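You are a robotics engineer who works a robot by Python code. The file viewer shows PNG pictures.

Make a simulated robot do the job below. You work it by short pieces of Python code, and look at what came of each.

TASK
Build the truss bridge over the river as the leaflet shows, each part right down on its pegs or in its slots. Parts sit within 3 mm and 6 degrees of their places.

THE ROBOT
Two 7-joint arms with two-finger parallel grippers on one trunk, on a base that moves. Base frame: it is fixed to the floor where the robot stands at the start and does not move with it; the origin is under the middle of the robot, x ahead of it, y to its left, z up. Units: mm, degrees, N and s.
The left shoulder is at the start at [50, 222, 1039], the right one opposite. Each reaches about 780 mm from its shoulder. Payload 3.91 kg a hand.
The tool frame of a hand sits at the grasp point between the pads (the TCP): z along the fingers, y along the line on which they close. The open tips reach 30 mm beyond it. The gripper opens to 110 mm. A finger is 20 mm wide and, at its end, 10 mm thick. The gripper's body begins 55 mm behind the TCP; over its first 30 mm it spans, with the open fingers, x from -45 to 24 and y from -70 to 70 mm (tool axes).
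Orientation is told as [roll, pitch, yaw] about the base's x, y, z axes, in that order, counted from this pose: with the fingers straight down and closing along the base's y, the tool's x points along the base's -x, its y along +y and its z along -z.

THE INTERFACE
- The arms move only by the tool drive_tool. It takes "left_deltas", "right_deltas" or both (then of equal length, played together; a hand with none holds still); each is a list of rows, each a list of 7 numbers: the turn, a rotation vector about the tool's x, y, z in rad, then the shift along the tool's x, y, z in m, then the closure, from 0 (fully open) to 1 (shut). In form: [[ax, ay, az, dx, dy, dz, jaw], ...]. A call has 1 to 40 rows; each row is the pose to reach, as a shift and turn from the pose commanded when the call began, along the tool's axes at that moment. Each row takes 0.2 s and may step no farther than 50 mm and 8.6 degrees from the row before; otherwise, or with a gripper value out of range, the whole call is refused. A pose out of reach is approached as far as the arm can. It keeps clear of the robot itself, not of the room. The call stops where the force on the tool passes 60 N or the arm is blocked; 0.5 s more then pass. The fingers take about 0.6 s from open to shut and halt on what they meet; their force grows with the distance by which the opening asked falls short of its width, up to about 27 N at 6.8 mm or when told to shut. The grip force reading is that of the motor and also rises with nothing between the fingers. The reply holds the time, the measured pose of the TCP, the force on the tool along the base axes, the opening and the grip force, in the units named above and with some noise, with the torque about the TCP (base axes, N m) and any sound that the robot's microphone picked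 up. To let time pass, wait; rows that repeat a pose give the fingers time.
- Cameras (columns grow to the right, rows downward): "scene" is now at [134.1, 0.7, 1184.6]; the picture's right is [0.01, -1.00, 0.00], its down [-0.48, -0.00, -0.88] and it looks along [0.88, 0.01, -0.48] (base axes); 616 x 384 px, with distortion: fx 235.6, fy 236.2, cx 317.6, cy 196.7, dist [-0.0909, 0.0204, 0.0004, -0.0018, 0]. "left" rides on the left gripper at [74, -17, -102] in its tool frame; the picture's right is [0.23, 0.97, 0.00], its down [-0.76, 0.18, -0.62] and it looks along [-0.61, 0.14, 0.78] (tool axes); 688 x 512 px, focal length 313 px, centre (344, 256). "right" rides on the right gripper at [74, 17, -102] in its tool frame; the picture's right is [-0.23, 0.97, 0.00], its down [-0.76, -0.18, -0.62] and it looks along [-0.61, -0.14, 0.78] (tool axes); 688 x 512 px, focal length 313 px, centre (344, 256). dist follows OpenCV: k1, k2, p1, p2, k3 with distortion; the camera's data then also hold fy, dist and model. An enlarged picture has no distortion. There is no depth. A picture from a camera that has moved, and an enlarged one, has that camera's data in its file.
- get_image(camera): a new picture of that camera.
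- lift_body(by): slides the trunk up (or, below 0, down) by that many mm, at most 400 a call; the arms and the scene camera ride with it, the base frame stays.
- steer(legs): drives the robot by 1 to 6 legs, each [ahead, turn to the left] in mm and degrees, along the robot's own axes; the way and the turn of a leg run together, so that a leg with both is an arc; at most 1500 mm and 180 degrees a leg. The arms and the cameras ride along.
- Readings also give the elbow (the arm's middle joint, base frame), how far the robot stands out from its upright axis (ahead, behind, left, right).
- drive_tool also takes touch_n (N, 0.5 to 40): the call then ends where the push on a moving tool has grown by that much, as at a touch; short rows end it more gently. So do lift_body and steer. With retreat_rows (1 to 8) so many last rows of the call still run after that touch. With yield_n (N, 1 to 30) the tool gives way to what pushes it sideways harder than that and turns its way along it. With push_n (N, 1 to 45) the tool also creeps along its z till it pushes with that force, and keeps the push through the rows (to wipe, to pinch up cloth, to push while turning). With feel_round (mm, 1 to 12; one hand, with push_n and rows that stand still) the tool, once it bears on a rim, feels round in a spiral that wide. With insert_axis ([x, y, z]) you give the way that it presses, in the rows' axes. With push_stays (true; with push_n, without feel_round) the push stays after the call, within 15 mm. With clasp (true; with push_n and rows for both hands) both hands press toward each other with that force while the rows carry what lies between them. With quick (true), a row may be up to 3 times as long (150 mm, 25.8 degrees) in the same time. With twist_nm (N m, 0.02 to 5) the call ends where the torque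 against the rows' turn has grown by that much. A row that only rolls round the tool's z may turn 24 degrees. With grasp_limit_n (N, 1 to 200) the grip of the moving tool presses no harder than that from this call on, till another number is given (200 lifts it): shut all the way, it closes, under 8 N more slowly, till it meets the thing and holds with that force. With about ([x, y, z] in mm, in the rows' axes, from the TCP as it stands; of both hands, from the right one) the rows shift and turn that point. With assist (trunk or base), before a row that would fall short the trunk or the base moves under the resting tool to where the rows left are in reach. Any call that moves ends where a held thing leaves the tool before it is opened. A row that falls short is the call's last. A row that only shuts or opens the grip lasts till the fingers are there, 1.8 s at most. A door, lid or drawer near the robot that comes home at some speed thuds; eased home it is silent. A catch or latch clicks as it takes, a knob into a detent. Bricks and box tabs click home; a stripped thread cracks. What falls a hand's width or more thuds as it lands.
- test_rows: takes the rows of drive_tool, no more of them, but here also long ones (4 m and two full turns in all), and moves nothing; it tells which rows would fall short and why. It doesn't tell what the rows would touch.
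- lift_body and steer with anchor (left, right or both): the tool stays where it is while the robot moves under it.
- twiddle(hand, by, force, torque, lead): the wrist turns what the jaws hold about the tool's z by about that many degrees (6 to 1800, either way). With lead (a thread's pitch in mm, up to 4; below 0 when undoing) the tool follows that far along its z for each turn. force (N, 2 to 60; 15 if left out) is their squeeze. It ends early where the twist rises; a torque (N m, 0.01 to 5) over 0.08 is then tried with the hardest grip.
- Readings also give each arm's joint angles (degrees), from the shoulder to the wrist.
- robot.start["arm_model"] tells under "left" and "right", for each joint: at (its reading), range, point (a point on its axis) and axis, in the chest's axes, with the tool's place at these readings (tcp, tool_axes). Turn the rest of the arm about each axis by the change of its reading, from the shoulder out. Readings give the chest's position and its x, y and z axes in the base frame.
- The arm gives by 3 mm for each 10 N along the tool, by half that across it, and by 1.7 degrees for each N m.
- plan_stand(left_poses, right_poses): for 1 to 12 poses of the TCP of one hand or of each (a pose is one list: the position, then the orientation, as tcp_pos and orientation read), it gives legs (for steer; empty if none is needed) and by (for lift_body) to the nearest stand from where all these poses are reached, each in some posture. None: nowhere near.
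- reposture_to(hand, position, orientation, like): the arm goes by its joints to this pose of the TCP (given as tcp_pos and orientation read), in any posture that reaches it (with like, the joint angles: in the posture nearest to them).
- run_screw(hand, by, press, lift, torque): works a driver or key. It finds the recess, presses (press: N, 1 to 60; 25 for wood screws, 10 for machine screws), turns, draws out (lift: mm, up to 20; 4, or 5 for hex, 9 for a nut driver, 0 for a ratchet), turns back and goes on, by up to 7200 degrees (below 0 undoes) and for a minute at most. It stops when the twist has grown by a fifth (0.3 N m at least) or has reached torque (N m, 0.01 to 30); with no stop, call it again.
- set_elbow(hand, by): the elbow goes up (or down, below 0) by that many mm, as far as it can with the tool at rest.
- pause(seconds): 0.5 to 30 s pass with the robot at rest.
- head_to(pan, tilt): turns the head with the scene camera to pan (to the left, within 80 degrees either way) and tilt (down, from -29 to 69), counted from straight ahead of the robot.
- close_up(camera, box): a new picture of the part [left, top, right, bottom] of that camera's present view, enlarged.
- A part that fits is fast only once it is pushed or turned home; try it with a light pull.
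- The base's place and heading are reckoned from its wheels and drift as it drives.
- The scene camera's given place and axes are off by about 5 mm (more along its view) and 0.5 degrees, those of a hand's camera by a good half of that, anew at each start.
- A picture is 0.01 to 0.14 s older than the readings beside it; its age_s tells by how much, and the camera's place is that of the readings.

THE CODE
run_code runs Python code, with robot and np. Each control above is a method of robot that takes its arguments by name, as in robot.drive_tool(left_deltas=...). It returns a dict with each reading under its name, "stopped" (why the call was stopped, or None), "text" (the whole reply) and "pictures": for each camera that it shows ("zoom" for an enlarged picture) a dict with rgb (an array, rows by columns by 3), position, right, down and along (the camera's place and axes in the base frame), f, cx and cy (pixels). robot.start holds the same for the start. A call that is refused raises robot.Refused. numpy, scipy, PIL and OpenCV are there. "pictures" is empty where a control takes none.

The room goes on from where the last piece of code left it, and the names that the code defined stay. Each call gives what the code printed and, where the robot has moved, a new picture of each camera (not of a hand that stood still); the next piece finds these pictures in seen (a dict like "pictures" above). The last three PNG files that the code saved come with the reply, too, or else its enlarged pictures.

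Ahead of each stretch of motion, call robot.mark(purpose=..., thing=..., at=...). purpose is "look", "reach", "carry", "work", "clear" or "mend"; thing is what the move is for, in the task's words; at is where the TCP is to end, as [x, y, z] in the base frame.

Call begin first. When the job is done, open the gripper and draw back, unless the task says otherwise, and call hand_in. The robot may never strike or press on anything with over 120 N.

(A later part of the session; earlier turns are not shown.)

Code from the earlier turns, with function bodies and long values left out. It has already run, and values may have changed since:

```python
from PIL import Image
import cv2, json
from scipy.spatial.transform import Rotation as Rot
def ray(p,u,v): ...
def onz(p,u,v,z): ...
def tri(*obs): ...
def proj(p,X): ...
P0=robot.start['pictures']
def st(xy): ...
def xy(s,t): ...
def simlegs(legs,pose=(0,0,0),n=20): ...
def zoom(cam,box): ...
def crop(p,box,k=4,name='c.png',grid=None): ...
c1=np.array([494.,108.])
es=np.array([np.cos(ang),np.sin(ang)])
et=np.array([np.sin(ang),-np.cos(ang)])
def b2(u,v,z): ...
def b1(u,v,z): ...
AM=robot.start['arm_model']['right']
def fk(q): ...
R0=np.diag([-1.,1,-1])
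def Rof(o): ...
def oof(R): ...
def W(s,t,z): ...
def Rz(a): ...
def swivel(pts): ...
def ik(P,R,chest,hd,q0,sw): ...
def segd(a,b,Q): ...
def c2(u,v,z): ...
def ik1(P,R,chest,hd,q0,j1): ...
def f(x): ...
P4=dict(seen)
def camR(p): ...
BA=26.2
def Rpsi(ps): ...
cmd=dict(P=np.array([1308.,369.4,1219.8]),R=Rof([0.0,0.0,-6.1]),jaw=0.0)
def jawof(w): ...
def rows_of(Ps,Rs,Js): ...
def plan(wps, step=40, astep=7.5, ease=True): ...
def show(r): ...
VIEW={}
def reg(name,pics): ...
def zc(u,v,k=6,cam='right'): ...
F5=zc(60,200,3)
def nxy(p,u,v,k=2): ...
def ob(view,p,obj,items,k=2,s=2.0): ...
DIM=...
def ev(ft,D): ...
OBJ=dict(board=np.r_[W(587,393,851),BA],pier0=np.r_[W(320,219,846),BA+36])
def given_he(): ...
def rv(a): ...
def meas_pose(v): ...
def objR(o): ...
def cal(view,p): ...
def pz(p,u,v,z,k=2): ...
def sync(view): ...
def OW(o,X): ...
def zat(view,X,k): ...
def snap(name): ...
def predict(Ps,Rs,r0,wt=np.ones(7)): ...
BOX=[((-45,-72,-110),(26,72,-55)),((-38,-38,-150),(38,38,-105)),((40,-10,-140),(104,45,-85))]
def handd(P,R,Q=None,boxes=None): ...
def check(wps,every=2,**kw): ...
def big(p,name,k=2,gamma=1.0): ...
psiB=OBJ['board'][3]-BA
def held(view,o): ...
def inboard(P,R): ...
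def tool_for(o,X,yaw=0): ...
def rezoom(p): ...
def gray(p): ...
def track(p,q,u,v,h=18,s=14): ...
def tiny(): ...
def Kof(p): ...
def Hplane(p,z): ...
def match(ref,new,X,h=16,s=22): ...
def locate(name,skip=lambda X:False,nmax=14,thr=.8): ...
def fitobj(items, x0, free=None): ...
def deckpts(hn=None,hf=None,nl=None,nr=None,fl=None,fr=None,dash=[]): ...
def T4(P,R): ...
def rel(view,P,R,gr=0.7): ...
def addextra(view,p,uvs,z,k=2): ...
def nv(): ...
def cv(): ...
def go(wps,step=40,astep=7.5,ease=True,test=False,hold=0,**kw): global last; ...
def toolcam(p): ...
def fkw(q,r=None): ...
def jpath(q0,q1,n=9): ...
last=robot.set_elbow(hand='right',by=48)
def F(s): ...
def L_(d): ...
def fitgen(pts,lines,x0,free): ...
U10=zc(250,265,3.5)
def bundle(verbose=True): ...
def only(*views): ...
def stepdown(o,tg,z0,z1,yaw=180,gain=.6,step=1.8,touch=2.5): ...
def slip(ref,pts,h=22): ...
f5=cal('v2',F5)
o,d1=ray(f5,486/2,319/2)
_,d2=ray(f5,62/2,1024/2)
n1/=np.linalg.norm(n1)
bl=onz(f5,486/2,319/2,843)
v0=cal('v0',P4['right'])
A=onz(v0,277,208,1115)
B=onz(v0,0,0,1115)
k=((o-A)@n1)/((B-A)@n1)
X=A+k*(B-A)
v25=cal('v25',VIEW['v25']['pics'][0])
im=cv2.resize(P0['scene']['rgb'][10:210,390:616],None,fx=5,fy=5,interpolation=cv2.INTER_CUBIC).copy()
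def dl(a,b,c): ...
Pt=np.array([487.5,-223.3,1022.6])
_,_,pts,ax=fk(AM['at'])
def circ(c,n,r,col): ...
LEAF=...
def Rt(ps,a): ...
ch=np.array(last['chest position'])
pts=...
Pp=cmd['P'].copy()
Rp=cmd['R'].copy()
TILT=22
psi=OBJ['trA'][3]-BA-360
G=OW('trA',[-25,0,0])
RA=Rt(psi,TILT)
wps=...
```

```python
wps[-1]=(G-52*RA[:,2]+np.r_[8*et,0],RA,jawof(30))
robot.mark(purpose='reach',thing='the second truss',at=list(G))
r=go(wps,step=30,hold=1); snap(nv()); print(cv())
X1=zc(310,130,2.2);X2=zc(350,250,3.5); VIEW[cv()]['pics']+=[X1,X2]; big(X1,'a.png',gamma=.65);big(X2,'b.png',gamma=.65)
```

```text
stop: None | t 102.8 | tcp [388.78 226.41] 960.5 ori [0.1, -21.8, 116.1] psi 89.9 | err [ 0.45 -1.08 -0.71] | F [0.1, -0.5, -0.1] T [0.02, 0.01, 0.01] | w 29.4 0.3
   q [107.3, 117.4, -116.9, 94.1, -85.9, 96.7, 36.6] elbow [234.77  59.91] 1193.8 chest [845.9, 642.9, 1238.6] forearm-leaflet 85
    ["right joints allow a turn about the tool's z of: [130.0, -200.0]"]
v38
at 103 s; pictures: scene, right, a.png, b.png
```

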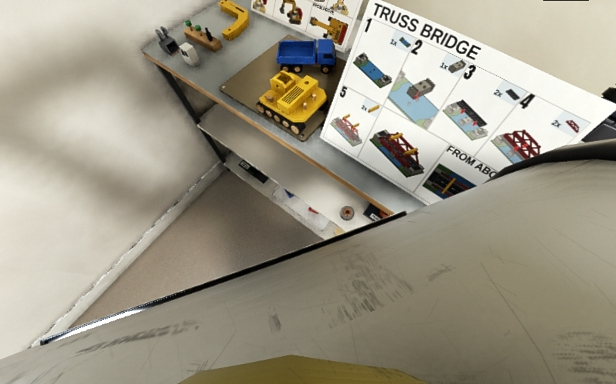

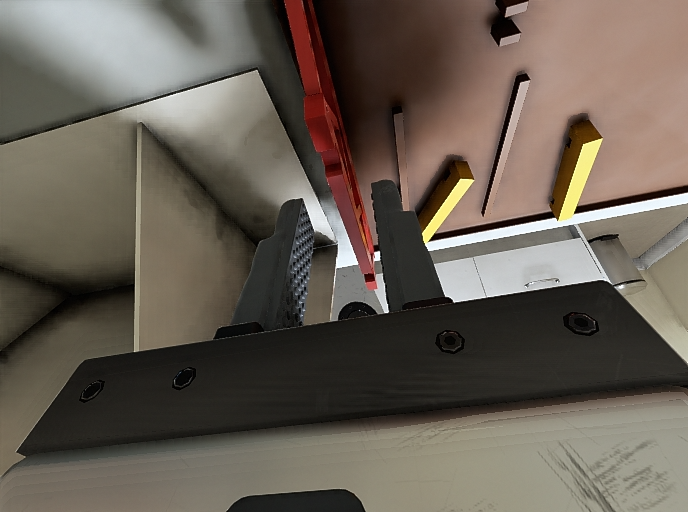

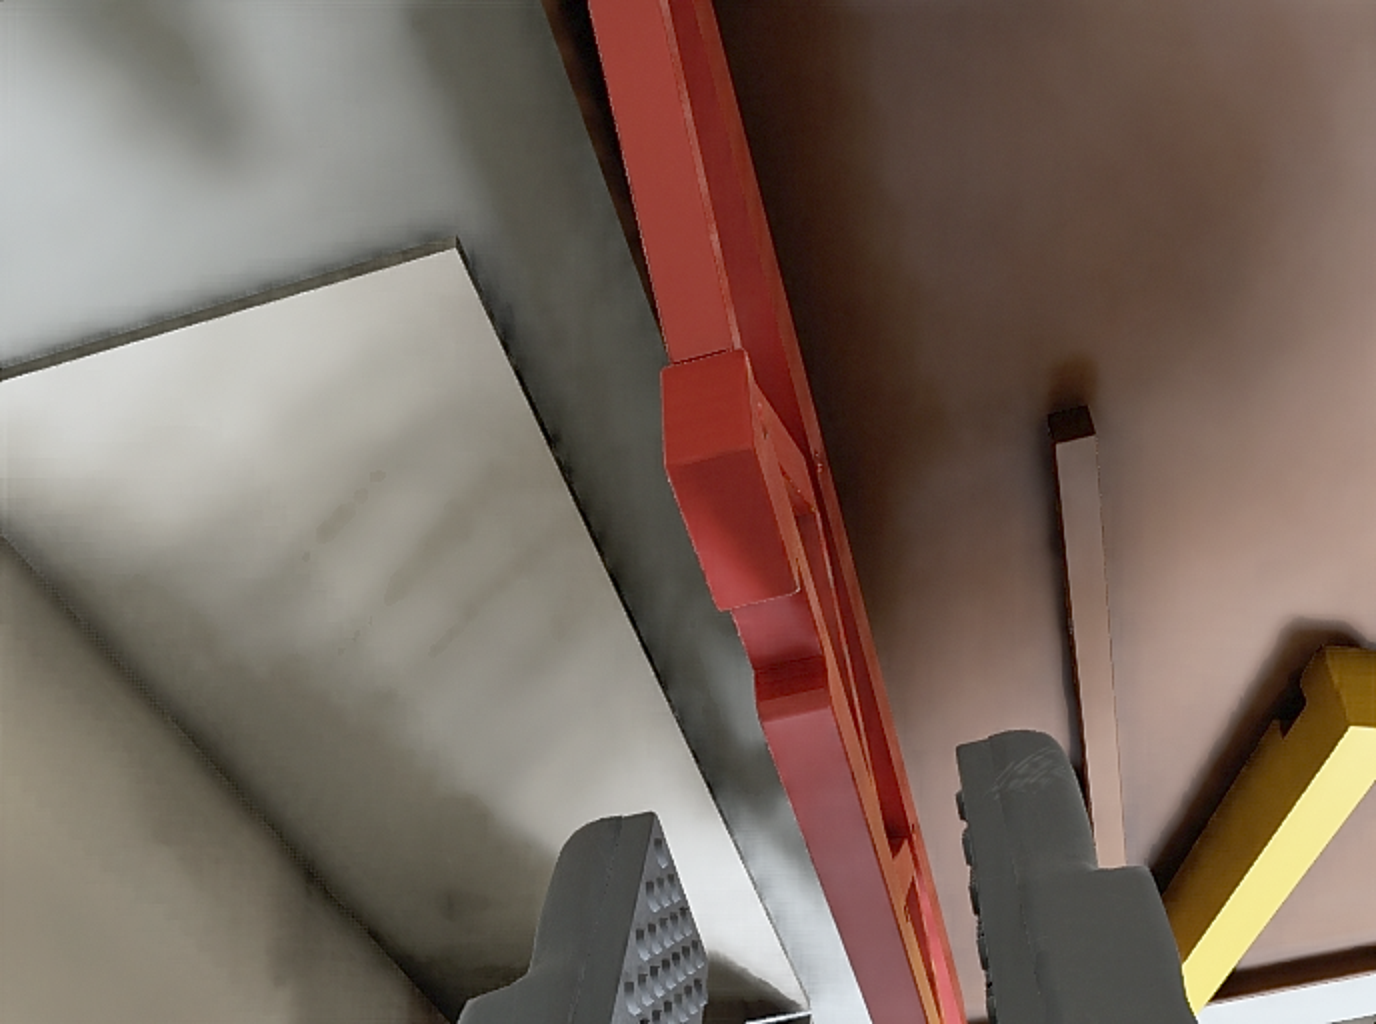

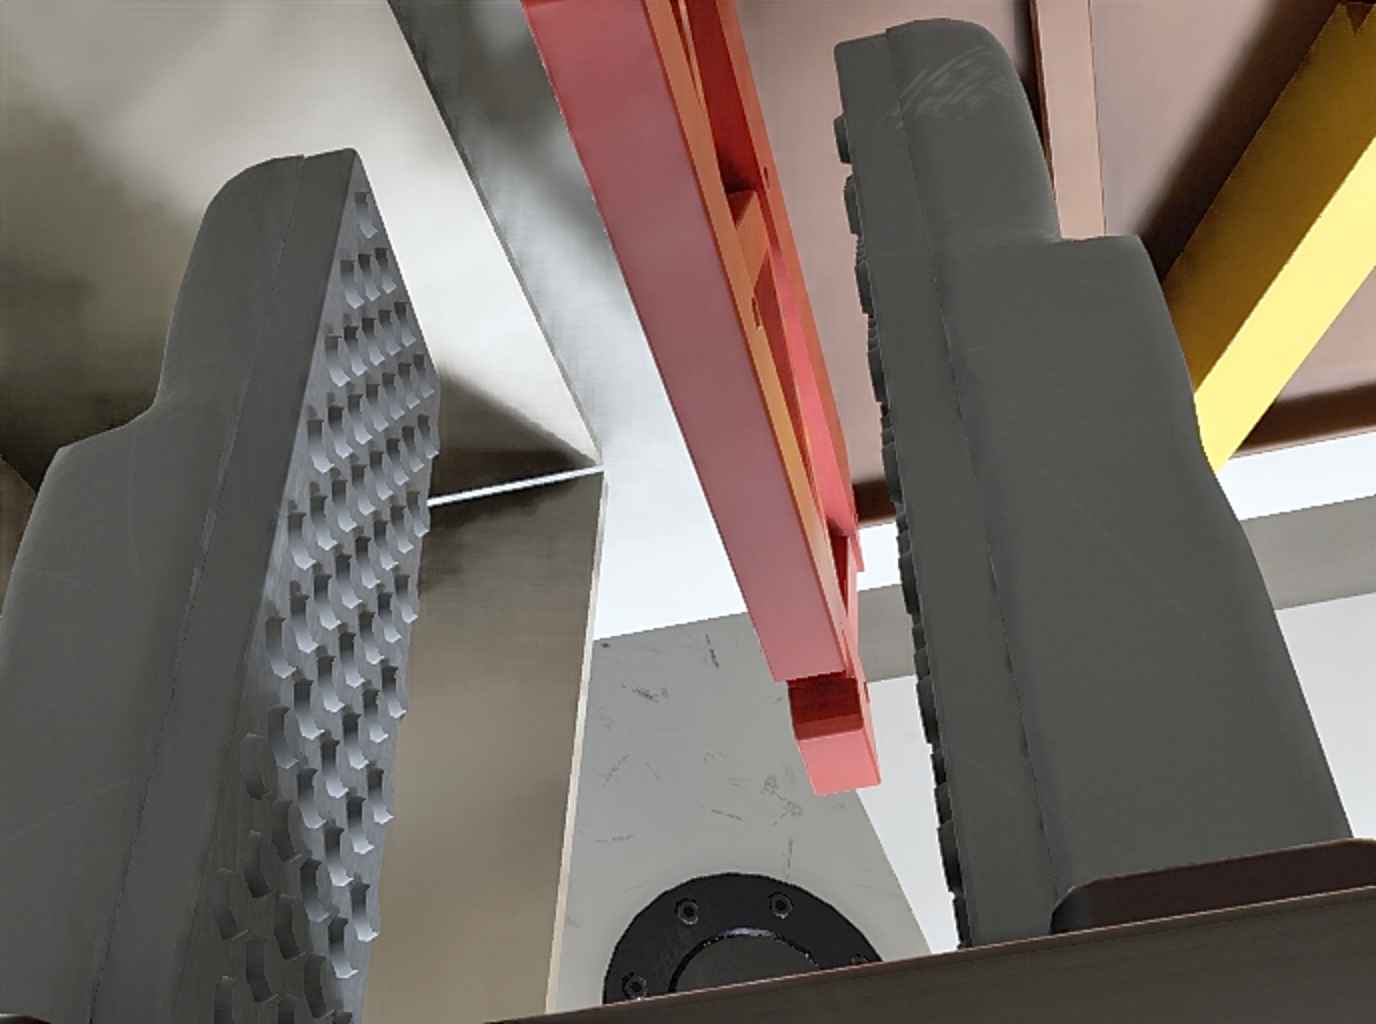

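```python
ob('v38',X1,'trA',L_({'-te,-tw,tz0':(661,368),'-te,tw,tz0':(746,348),'-te,-tw,tz':(665,470),'-te,tw,tz':(755,448),'-no,-tw,tz':(719,611),'-no,tw,tz':(798,593),'-ni,-tw,tz':(761,723),'-ni,tw,tz':(831,707)}),s=2.5)
ob('v38',X2,'trA',L_({'ni,-tw,tz':(772,684),'ni,tw,tz':(844,672),'te,-tw,tz':(816,796),'te,tw,tz':(880,786),'tl,tw,tb':(863,571)}),s=3)
ob('v38',X1,'pt',[('foot',(457,248))],s=2.5)
X3=zc(520,185,3.2); VIEW['v38']['pics'].append(X3)
bundle(False); print(st(OBJ['trA']),OBJ['trA'][2],OBJ['trA'][3]-BA,OBJ['board'][2],{k:round(float(DIM[k]),1) for k in ('tl','tw','tb','tz','te','no','ni','nz')})
psi=OBJ['trA'][3]-BA-360
G=OW('trA',[-25,-.4,67]); RA=Rt(psi,TILT)
P,R=rel('v38',G,RA,gr=.5)
r=go([(P,R,jawof(22))],step=12,hold=1); snap(nv())
Pm,Rm=meas_pose(VIEW[cv()]); d=objR(OBJ['trA']).T@(Pm-G); print('off in truss axes',d,oof(Rm))
X4=zc(310,130,2.2); VIEW[cv()]['pics'].append(X4); big(X4,'a.png',gamma=.6)
if abs(d[1])<2.5 and np.linalg.norm(r['right_wrist_force'])<3:
    Pg=cmd['P']-objR(OBJ['trA'])@[0,d[1]*.5,0]; Rg=cmd['R'].copy()
    r=go([(Pg,Rg,1)],ease=False); snap(nv()); X5=rezoom(X4); VIEW[cv()]['pics'].append(X5); print(cv()); big(X5,'b.png',gamma=.6)
big(X3,'c.png',gamma=.8)
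```

```text
rms 0.47 HE [-2.62  0.8   5.13 -0.1   0.03 -0.03] sd [0.25 0.2  0.43 0.04 0.05 0.06] th [ 71.48  17.79 -97.22]
  bad ('v1', 'board', ('-xo', 'wa', 'H2-.3')) [-2.04  1.11]
[389.07 172.87] 845.8402919580066 89.85308089573529 849.8148532034267 {'tl': 124.7, 'tw': 3.9, 'tb': 23.0, 'tz': 74.8, 'te': 83.5, 'no': 67.4, 'ni': 52.3, 'nz': 68.6}
stop: None | t 104.5 | tcp [388.1  196.99] 913.0 ori [0.1, -21.8, 116.1] psi 89.9 | err [-0.86 -0.99 -0.32] | F [0.3, 0.4, -1.0] T [0.01, 0.01, 0.01] | w 22.7 0.0
   q [107.3, 119.6, -126.0, 97.6, -87.9, 87.8, 37.8] elbow [226.48  50.26] 1186.7 chest [846.0, 642.9, 1238.3] forearm-leaflet 66
    ["right joints allow a turn about the tool's z of: [130.0, -210.0]"]
off in truss axes [ 0.61  0.76 -0.56] [  0.14 -21.79 116.1 ]
stop: None | t 105.1 | tcp [389.81 197.6 ] 913.8 ori [-0.3, -21.9, 116.3] psi 90.1 | err [ 0.6  -0.96  0.48] | F [0.1, 0.0, 1.2] T [-0.05, 0.0, 0.02] | w 7.3 27.1
   q [107.4, 119.7, -126.1, 97.4, -87.5, 87.8, 37.4] elbow [232.24  49.41] 1184.8 chest [846.0, 642.9, 1238.3] forearm-leaflet 65
    ["right joints allow a turn about the tool's z of: [130.0, -210.0]"]
v40
at 105 s; pictures: scene, right, a.png, b.png, c.png
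```

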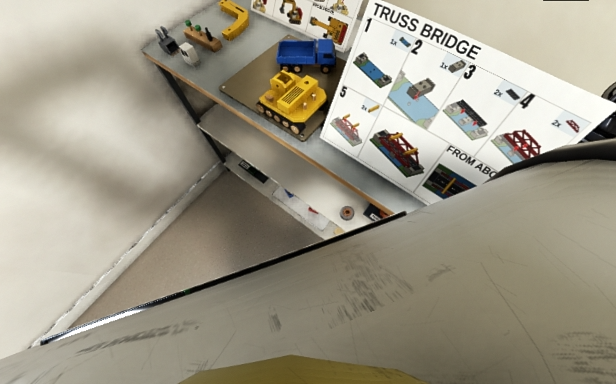

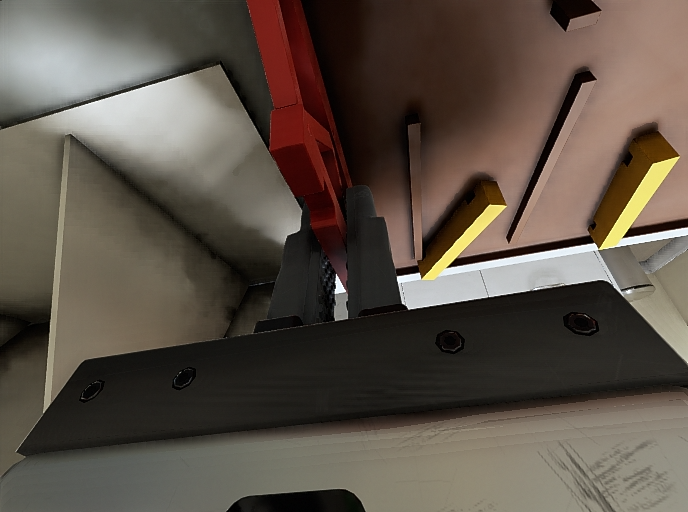

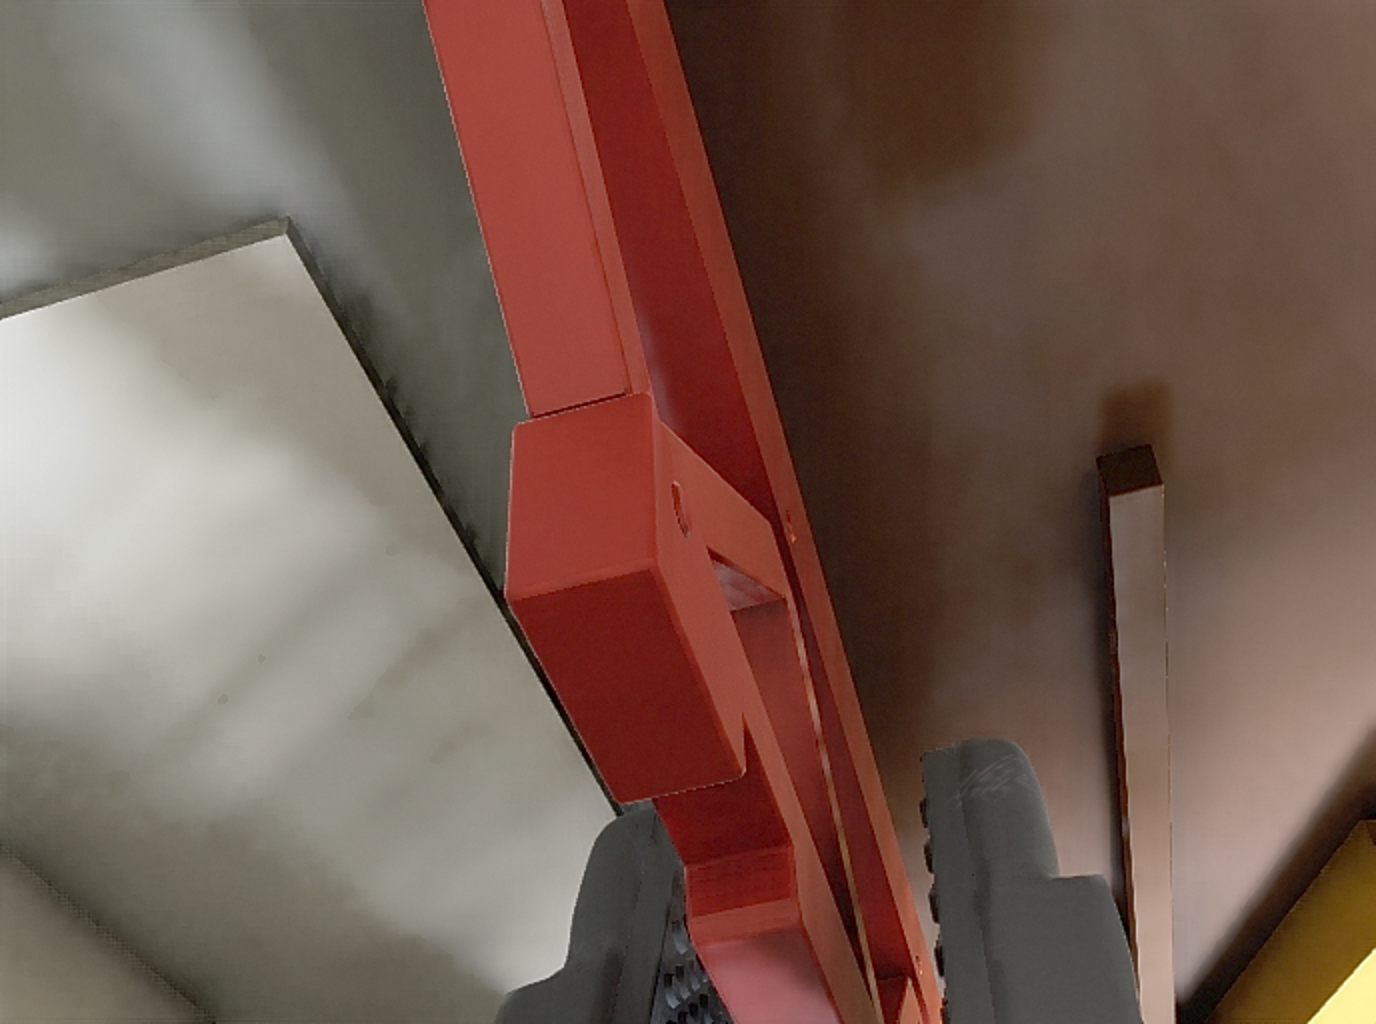

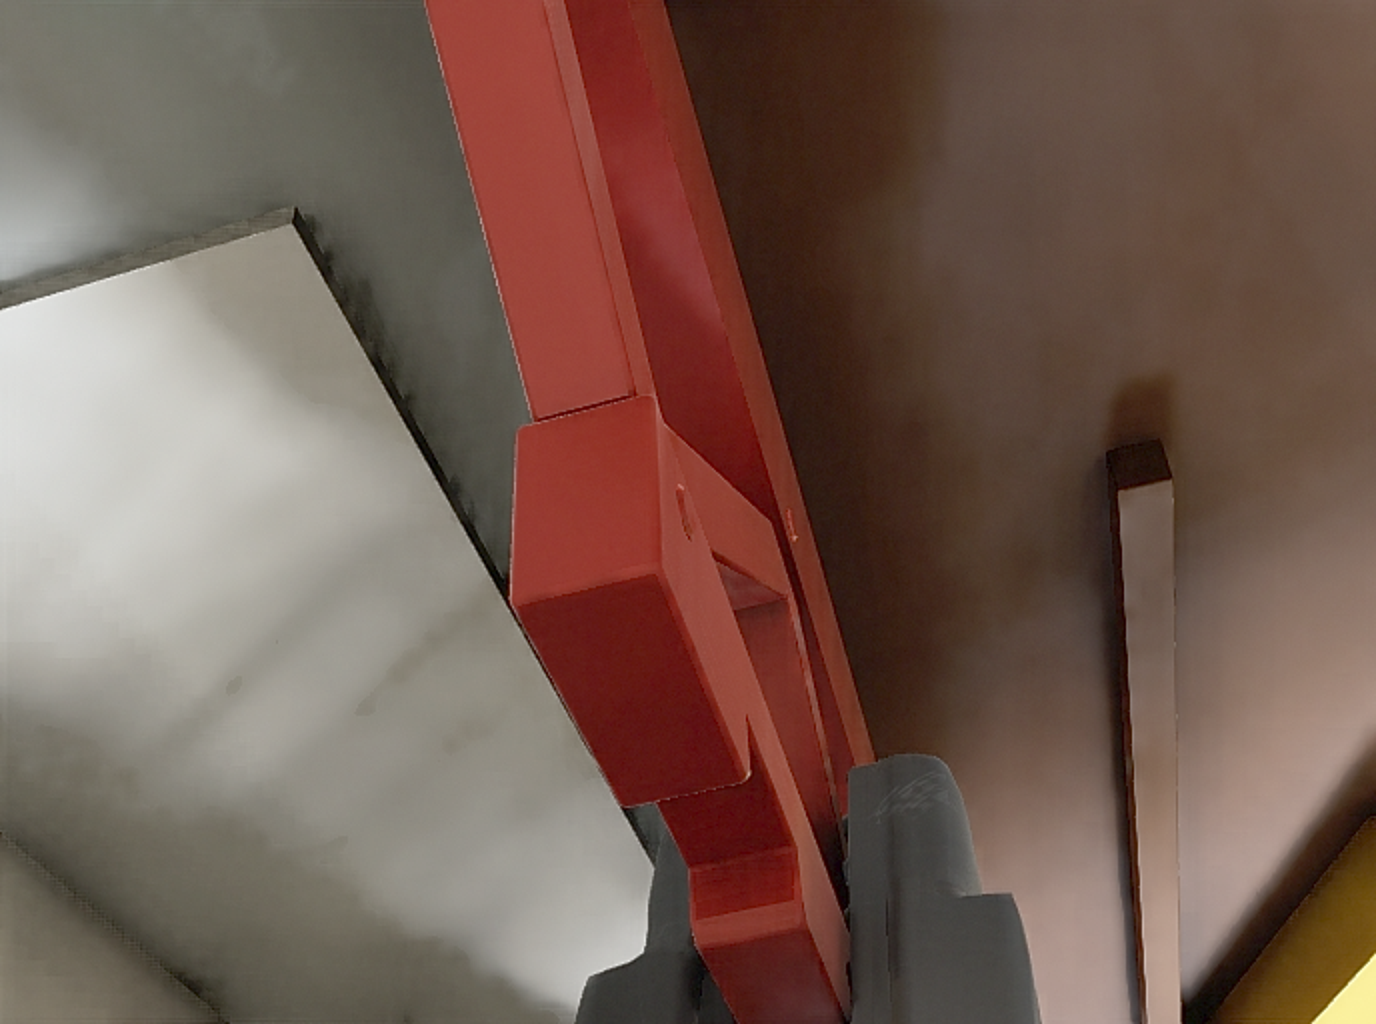

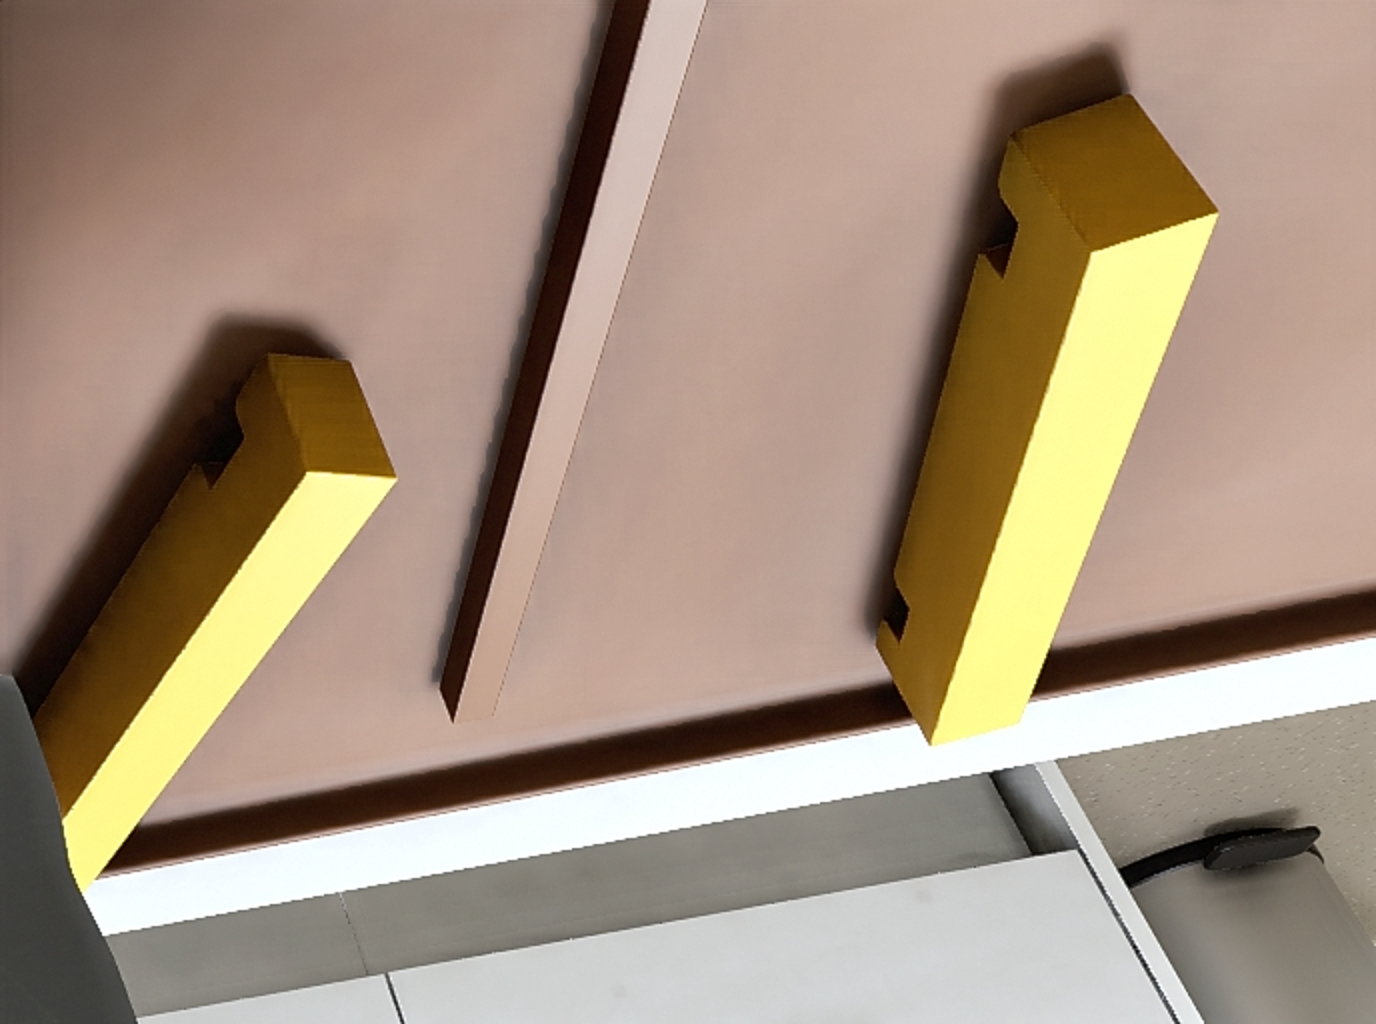

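```python
x5=toolcam(X5)
Pm,Rm=meas_pose(VIEW['v40']); Rr=(Rm@R0).T@objR(OBJ['trA']); t_=(Rm@R0).T@(OBJ['trA'][:3]-Pm); rr=Rot.from_matrix(Rr).as_rotvec(degrees=True); print(t_,rr)
ptsA=[(x5,k,v) for k,v in {'-te,-tw,tz0':(517,428),'-te,tw,tz0':(656,394),'-te,-tw,tz':(509,607),'-te,tw,tz':(660,571),'-no,-tw,tz':(622,809),'-no,tw,tz':(749,780),'-ni,-tw,tz':(697,950),'-ni,tw,tz':(808,927)}.items()]
HA=fitgen(ptsA,[(x5,'-te,tw,0','ni,tw,0',[(665,0),(876,760)])],[*t_,0,0,rr[1]],[0,1,2,3,4]); print(HA); OBJ['h_trA']=HA
robot.mark(purpose='carry',thing='the second truss',at=list(OW('board',[25,37.85,81])))
r=go([(Pg+np.r_[13*et,25],Rg,1)],step=10); snap(nv())
SP=[(290,205),(295,292),(392,265),(375,460)]
X6,d=slip(X5,SP); big(X6,'a.png',gamma=.6)
tg=[0,38.0]
P,R=tool_for('h_trA',tg+[48],180); print(st(P),P[2],oof(R))
wps=[(W(383,285,974),Rt(-260,TILT),1),(W(415,322,982),Rt(-215,TILT),1),(W(510,343,980),Rt(-183,TILT),1),(P+np.r_[-15*es,10],R,1),(P,R,1)]
check(wps+[(P-[0,0,34],R,1)],every=4,step=26,astep=6); Ps,Rs=go(wps,test=True,step=26,astep=6)
TR=np.array([[x,0,z] for x in np.linspace(-125,125,51) for z in np.linspace(-2,75,12) if z<=min(75,23+(125-abs(x))*1.27)])
OBST=np.array([OW('board',X+[1,-37.5,14]) for X in TR]); AB=np.array([OW('board',[x,y,39]) for x in np.linspace(-158,158,60) for y in np.linspace(-50,50,20)])
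from scipy.spatial import cKDTree
for n,Q in dict(leaf=LEAF,truss=OBST,abut=AB).items():
    T_=cKDTree(Q); print(n,[round(T_.query((TR@objR(HA).T+HA[:3])@(R_@R0).T+P_)[0].min()) for P_,R_ in zip(Ps,Rs)])
```

```text
[ -2.36   1.12 -71.62] [ 0.23 21.98 -0.19]
fit res [ 0.5  1.6 -1.5 -0.   1.  -2.   0.9 -2.5 -0.2  1.6 -0.5  3.1  0.  -1.  -0.8 -0.1 -0.1  0.9]
[ -1.77   0.1  -71.08   0.03  -0.19  21.98]
stop: None | t 106.2 | tcp [390.21 211.51] 938.0 ori [-0.3, -22.1, 116.3] psi 90.1 | err [ 1.36 -1.59 -0.32] | F [0.6, 0.3, -1.2] T [-0.04, 0.0, 0.03] | w 7.3 27.0
   q [106.1, 118.6, -120.6, 96.3, -85.8, 92.1, 37.1] elbow [231.68  52.15] 1191.0 chest [846.0, 642.8, 1238.3] forearm-leaflet 72
    ["right joints allow a turn about the tool's z of: [130.0, -210.0]"]
in hand [[0.04, 0.04, 0.97], [0.24, 0.13, 1.0], [-0.07, 0.16, 0.96], [0.02, 0.06, 0.99]]
[616.54 353.95] 964.3946248135935 [   0.21  -21.98 -155.52]
[388. 224.] 945.0 [ 106.  117. -120.   94.  -86.   94.   35.] elbow [236.  63.] 1196.0 upper/fore/hand [231.  80.  47.]
[384. 294.] 976.0 [ 107.  104. -118.   76.  -86.   99.   14.] elbow [277. 111.] 1213.0 upper/fore/hand [188. 108.  79.]
[400. 313.] 981.0 [ 106.   99. -119.   77.  -91.   99.   -5.] elbow [297. 128.] 1221.0 upper/fore/hand [173. 100.  71.]
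[433. 329.] 982.0 [ 105.   93. -120.   79.  -96.   96.  -20.] elbow [319. 144.] 1229.0 upper/fore/hand [158.  94.  69.]
[513. 344.] 980.0 [ 103.   81. -121.   79.  -96.   91.  -31.] elbow [373. 170.] 1242.0 upper/fore/hand [136. 102.  78.]
[615. 354.] 967.0 [  95.   62. -120.   63.  -87.   88.  -30.] elbow [473. 188.] 1243.0 upper/fore/hand [127. 105.  91.]
[617. 354.] 930.0 [  90.   59. -120.   60.  -86.   83.  -30.] elbow [486. 188.] 1228.0 upper/fore/hand [112.  86. 107.]
min [112.  80.  47.]
22 every row is in reach
leaf [35, 48, 62, 74, 87, 99, 109, 117, 126, 134, 142, 143, 139, 134, 130, 128, 129, 131, 133, 135, 133, 130]
truss [127, 105, 89, 79, 68, 59, 51, 45, 42, 41, 44, 49, 54, 60, 66, 73, 80, 79, 76, 75, 75, 76]
abut [46, 41, 39, 35, 27, 22, 22, 23, 24, 24, 25, 25, 24, 24, 24, 23, 23, 22, 21, 19, 15, 7]
at 106 s; pictures: scene, right, a.png
```

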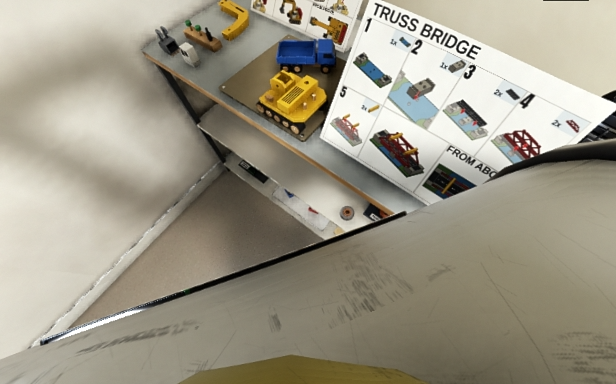

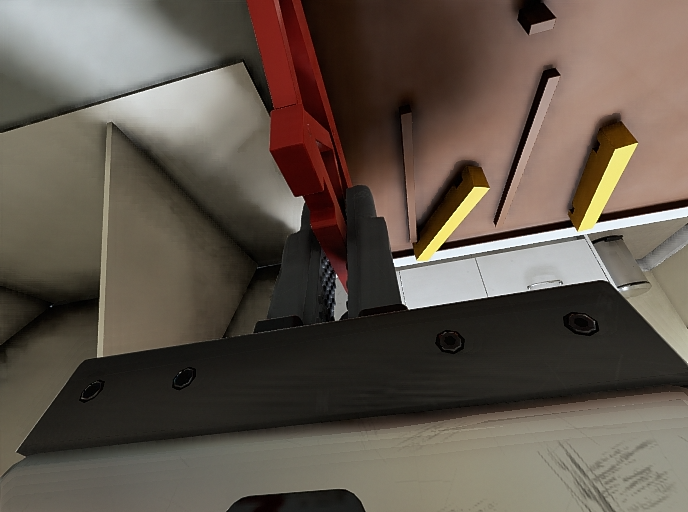

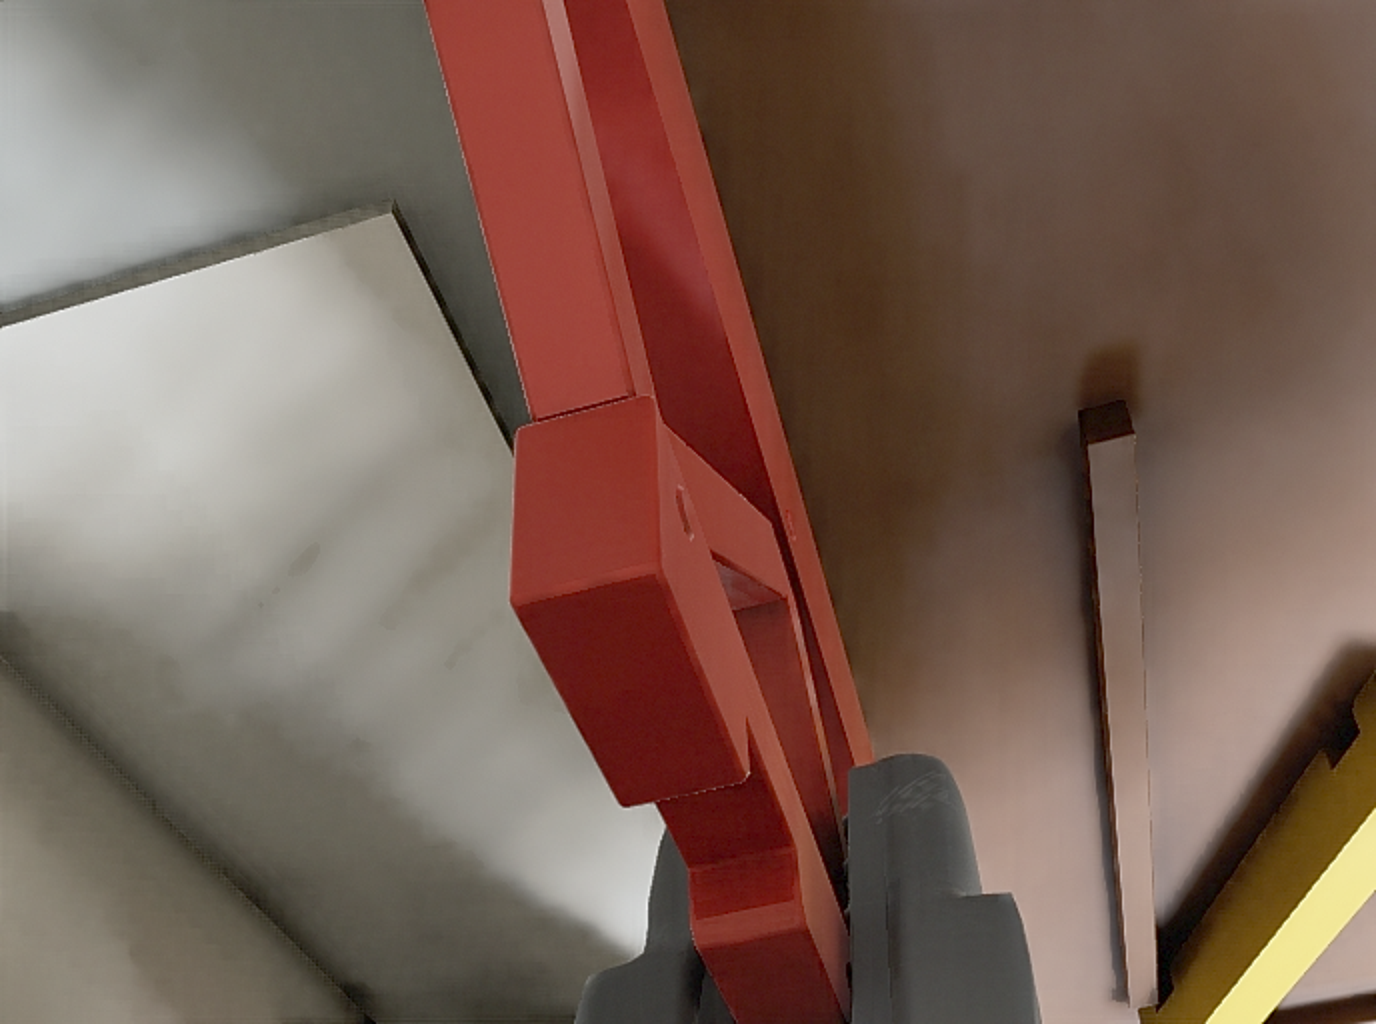

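```python
r=go(wps,step=26,astep=6,hold=1); snap(nv()); print(cv())
X7,d=slip(X5,SP); X8=zc(450,140,1.9); X9=zc(230,150,2.0); VIEW[cv()]['pics']+=[X7,X8,X9]; big(X8,'a.png',gamma=.7);big(X9,'b.png',gamma=.7)
```

```text
stop: None | t 111.1 | tcp [615.99 355.15] 962.0 ori [0.3, -21.7, -155.5] psi -181.7 | err [ 0.03 -1.32 -2.39] | F [-0.3, -1.0, -0.6] T [0.04, -0.01, -0.02] | w 7.3 27.2
   q [95.1, 61.0, -120.9, 62.6, -86.6, 86.3, -30.0] elbow [474.89 186.64] 1241.5 chest [845.8, 642.8, 1238.5] forearm-leaflet 102
    ["right joints allow a turn about the tool's z of: [200.0, -140.0]"]
v42
in hand [[-0.28, 0.04, 0.92], [-8.77, 2.09, 0.98], [13.13, -11.84, 0.27], [0.52, -0.92, 0.95]]
at 111 s; pictures: scene, right, a.png, b.png
```

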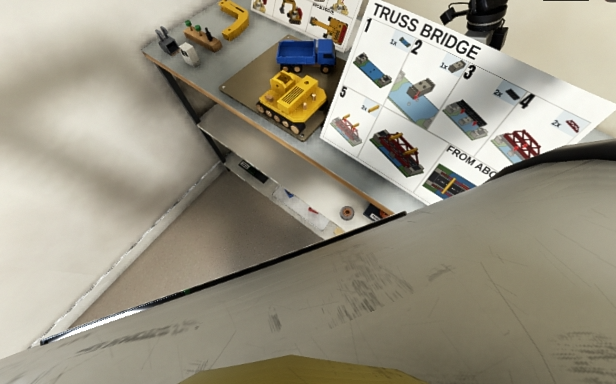

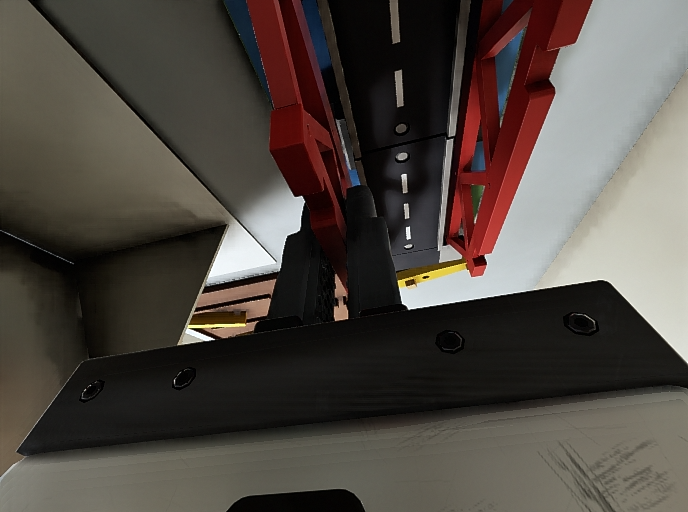

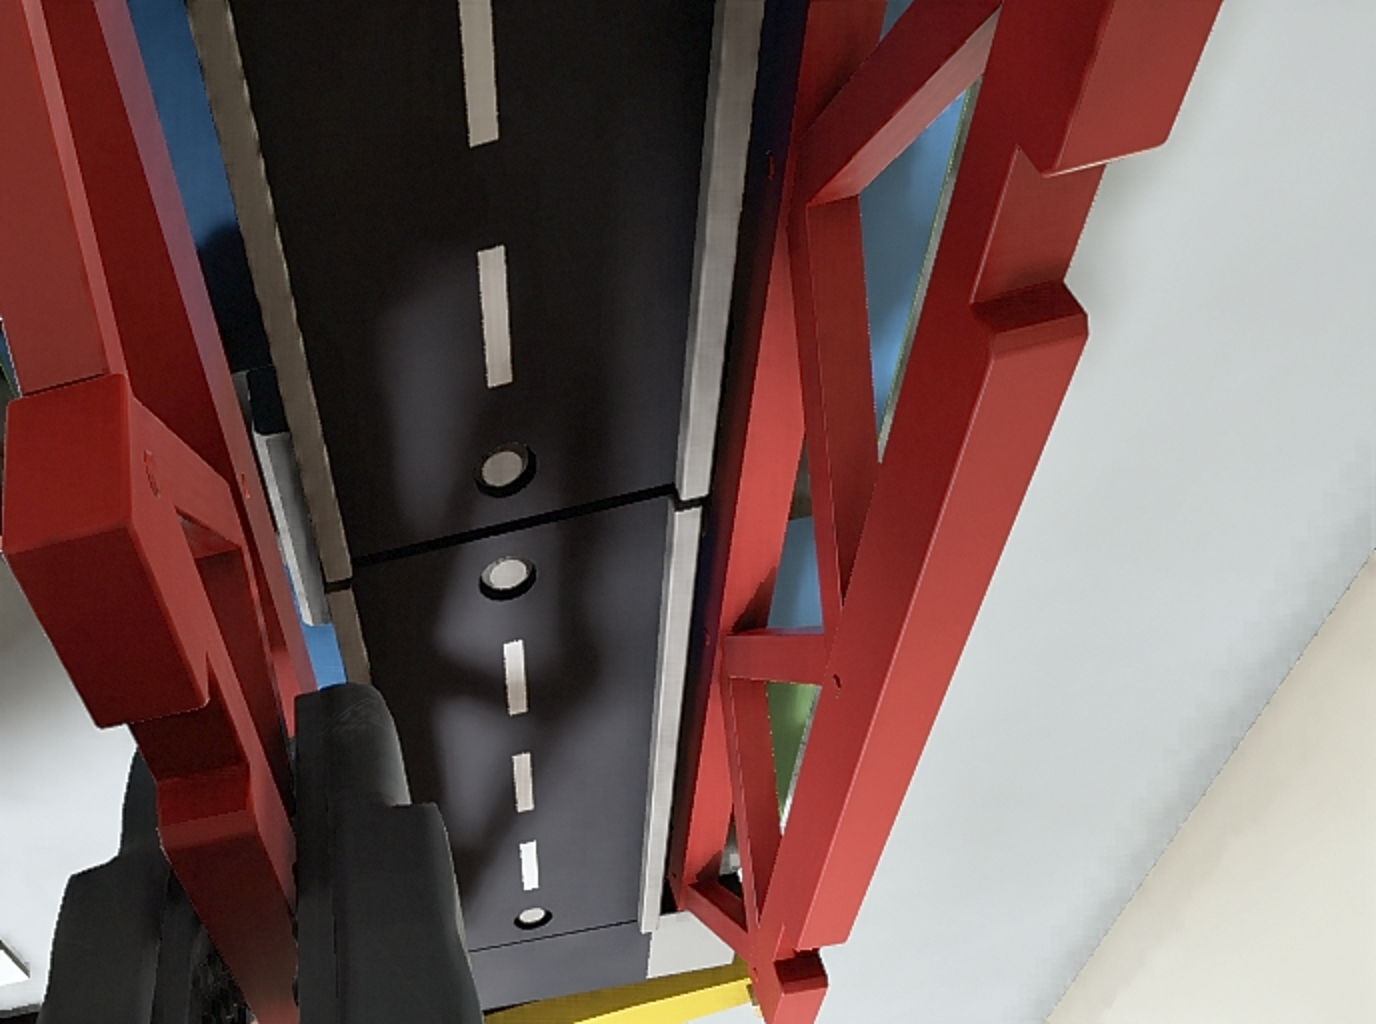

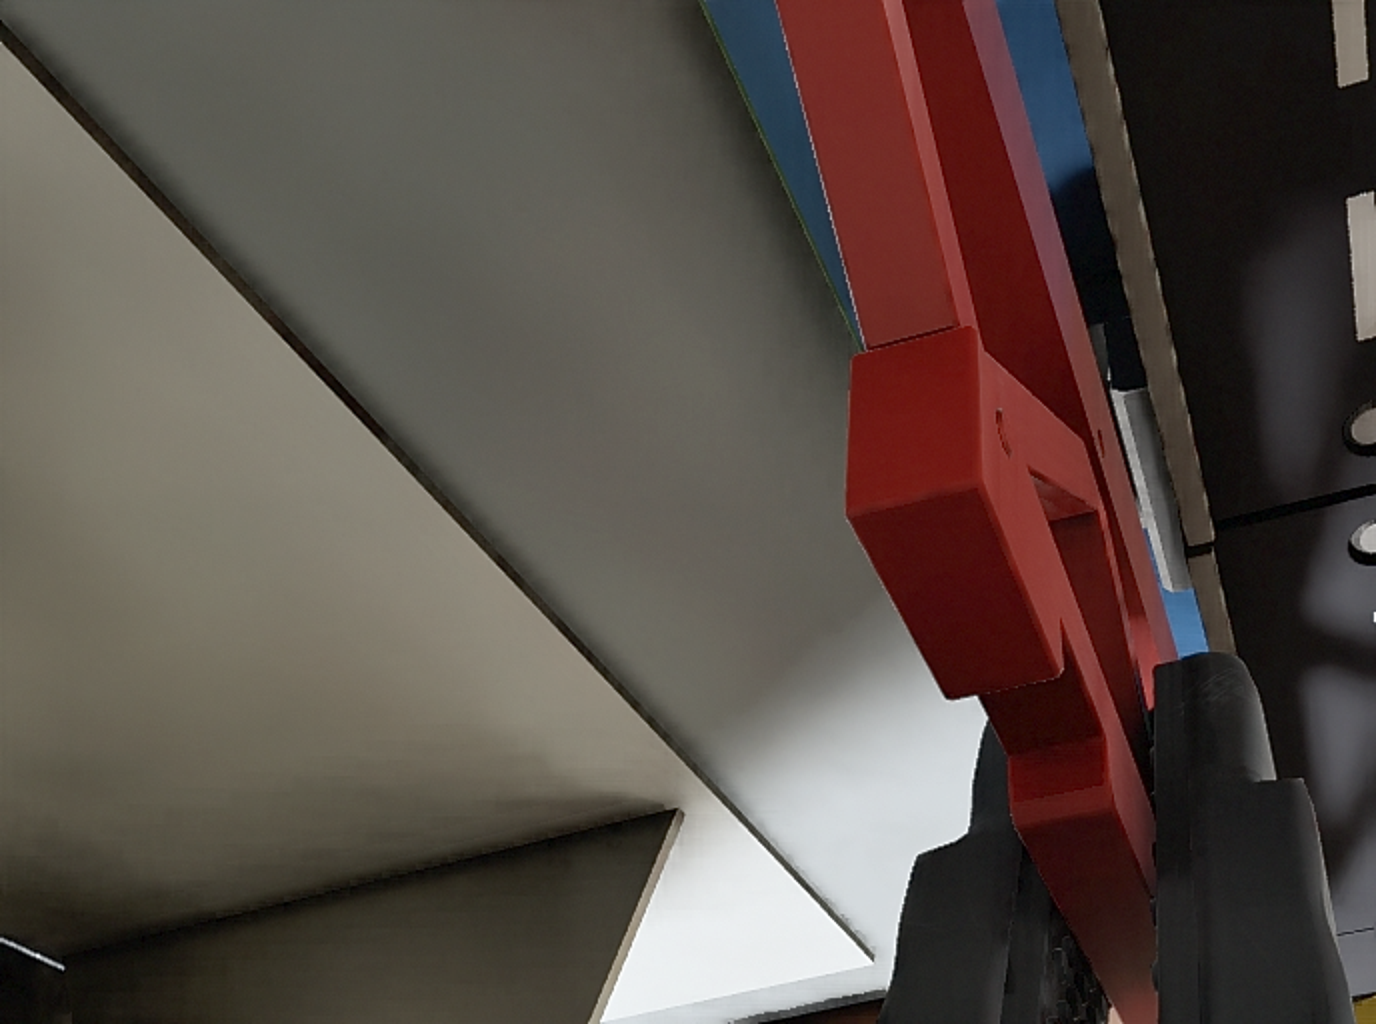

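```python
for a,b in [((845,517),(509,607)),((948,701),(622,809)),((1100,441),(792,524))]: print((nxy(X9,*a)-nxy(X5,*b))*1377)
ob('v42',X8,'board',L_({'pp+px2,py2,Hp':(504,467),'-pp+px2,py2,Hp':(508,574),'-xp,0,Hp':(532,915),'-xo,-wr,H2':(646,978)})+[((53.78,.44,35.7),(484,143)),((41.9,.44,35.7),(491,248)),((23.67,.31,35.7),(500,385)),((-24.73,.89,35.7),(513,642))],s=2.5)
ob('v42',X9,'pt',[('foot',(874,961))],s=2.5)
bundle(False); e=inboard(*held('v42','h_trA')); print(e)
addextra('v42',X8,[(521,755),(528,842)],35.7); addextra('v42',X8,[(690,503),(340,585)],39.5)
x8=cal('v42',X8)
BB=fitgen([(x8,k,v) for k,v in {'-no,-tw,tz':(1056,170),'-no,tw,tz':(1168,148),'-ni,-tw,tz':(992,362),'-ni,tw,tz':(1088,336),'ni,-tw,tz':(795,952),'ni,tw,tz':(846,943),'-ni-1.2,-tw,nz':(971,302),'-ni-1.2,tw,nz':(1063,279)}.items()],[],np.r_[OW('board',[1,-37.7,14]),OBJ['board'][3]+180,0,0],[0,1,2,3]); print(inboard(BB[:3],objR(BB)))
```

```text
[-0.15 -1.49]
[ 0.1  -1.18]
[-2.78 -2.06]
rms 0.47 HE [-2.57  0.82  5.03 -0.1   0.01 -0.02] sd [0.23 0.2  0.41 0.04 0.05 0.06] th [ 71.57  17.79 -97.26]
  bad ('v1', 'board', ('-xo', 'wa', 'H2-.3')) [-2.03  1.12]
(array([ 0.22, 36.83, 45.57]), array([   0.13,    0.21, -179.88]))
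[-55.17   0.56  35.7 ]
[-84.73   0.24  35.7 ]
[ -0.18 -25.21  39.5 ]
[-0.55 26.36 39.5 ]
fit res [-1.8  4.1  0.4 -2.8  0.2 -2.6  3.   0.2 -0.6 -0.5 -0.7 -0.4 -2.7  0.9  1.8  0.6]
(array([  0.93, -37.25,  13.24]), array([  0.  ,   0.  , 179.87]))
at 111 s; pictures: none, as the robot has not moved
```

```python
tg=[0,38.05]; sk=only('v42')
P,R=rel('v42',*tool_for('h_trA',tg+[41],180),gr=.3); P[:2]=.8*P[:2]+.2*cmd['P'][:2]; r=go([(P,cmd['R'],1)],step=2.5,ease=False,hold=1)
locate(nv(),skip=sk,nmax=16); e=inboard(*held(cv(),'h_trA')); print(e)
SP=[(290,205),(315,395),(345,255)]
q,d=slip(X7,SP)
if np.abs(e[0][:2]-tg).max()<0.9:
    r,e=stepdown('h_trA',tg,39.5,32.5,gain=.5); q,d=slip(X7,SP)
    if not r['stopped'] and np.abs(d[:,:2]).max()<2 and np.abs(e[0][:2]-tg).max()<1.1:
        r,e=stepdown('h_trA',tg,31,11.5,step=2.2,touch=4,gain=.5); q,d=slip(X7,SP)
big(q,'a.png',gamma=.65)
```

```text
stop: None | t 111.9 | tcp [617.41 354.07] 958.7 ori [0.3, -21.7, -155.5] psi -181.7 | err [ 1.15 -0.47 -1.04] | F [0.5, 0.0, -0.9] T [-0.02, -0.01, 0.0] | w 7.3 27.1
   q [94.5, 60.8, -120.9, 62.4, -86.5, 85.9, -30.0] elbow [475.43 187.13] 1240.1 chest [846.0, 642.8, 1238.5] forearm-leaflet 101
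    ["right joints allow a turn about the tool's z of: [200.0, -140.0]"]
locate v43 [-0.84 -0.38 -0.41 -0.02  0.03  0.04] res px [0.9 0.1 0.3 0.1 0.5 0.2 0.1 0.2 0.1 0.2 0.3]
(array([ 0.6 , 37.17, 42.26]), array([   0.11,    0.25, -179.88]))
in hand [[0.02, 0.01, 0.99], [-0.02, 0.03, 1.0], [-0.08, 0.03, 0.99]]
stop: None | t 113.4 | tcp [616.33 353.54] 948.2 ori [0.3, -21.7, -155.5] psi -181.7 | err [ 0.41 -0.75 -1.78] | F [0.1, -0.8, -0.2] T [0.01, -0.02, 0.03] | w 7.3 26.8
   q [93.1, 60.5, -120.9, 62.0, -86.4, 84.6, -29.8] elbow [478.48 188.41] 1237.6 chest [846.0, 642.8, 1238.5] forearm-leaflet 96
    ["right joints allow a turn about the tool's z of: [200.0, -140.0]"]
locate v44 [-0.82  0.55  0.33 -0.01  0.03  0.03] res px [5.  0.3 0.4 0.2 0.1 0.5 0.3 0.3 0.5 0.2 0.2]
(array([ 0.47, 38.29, 32.52]), array([   0.08,    0.31, -179.89]))
in hand [[0.02, 0.0, 0.99], [-0.02, 0.13, 0.99], [-0.19, 0.09, 0.92]]
stop: stopped in row 10 (right hand): the force on the tool changed by as much as was asked; the commanded pose now lies on the row's line, as far along as the tool got | t 116.2 | tcp [616.56 353.54] 930.2 ori [0.0, -21.9, -155.5] psi -181.7 | err [ 0.77 -0.44 -0.  ] | F [0.1, -1.9, 0.3] T [-0.05, 0.01, -0.01] | w 7.3 27.1
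   q [89.9, 58.9, -120.6, 59.5, -85.5, 82.6, -30.3] elbow [489.08 189.5 ] 1226.9 chest [846.0, 642.9, 1238.5] forearm-leaflet 86
    ["right joints allow a turn about the tool's z of: [200.0, -140.0]", "stopped in row 10 (right hand): the force on the tool changed by as much as was asked; the commanded pose now lies on the row's line, as far along as the tool got"]
locate v45 [ 0.06 -0.06  0.65 -0.    0.02  0.02] res px [0.4 0.1 0.1 0.5 0.1 0.6 0.  0.6 0.2 0.2]
(array([ 0.19, 38.64, 13.84]), array([  -0.17,    0.02, -179.99]))
in hand [[-0.28, -0.07, 0.98], [0.01, -0.05, 0.98], [-0.18, -0.56, 0.95]]
at 116 s; pictures: scene, right, a.png
```

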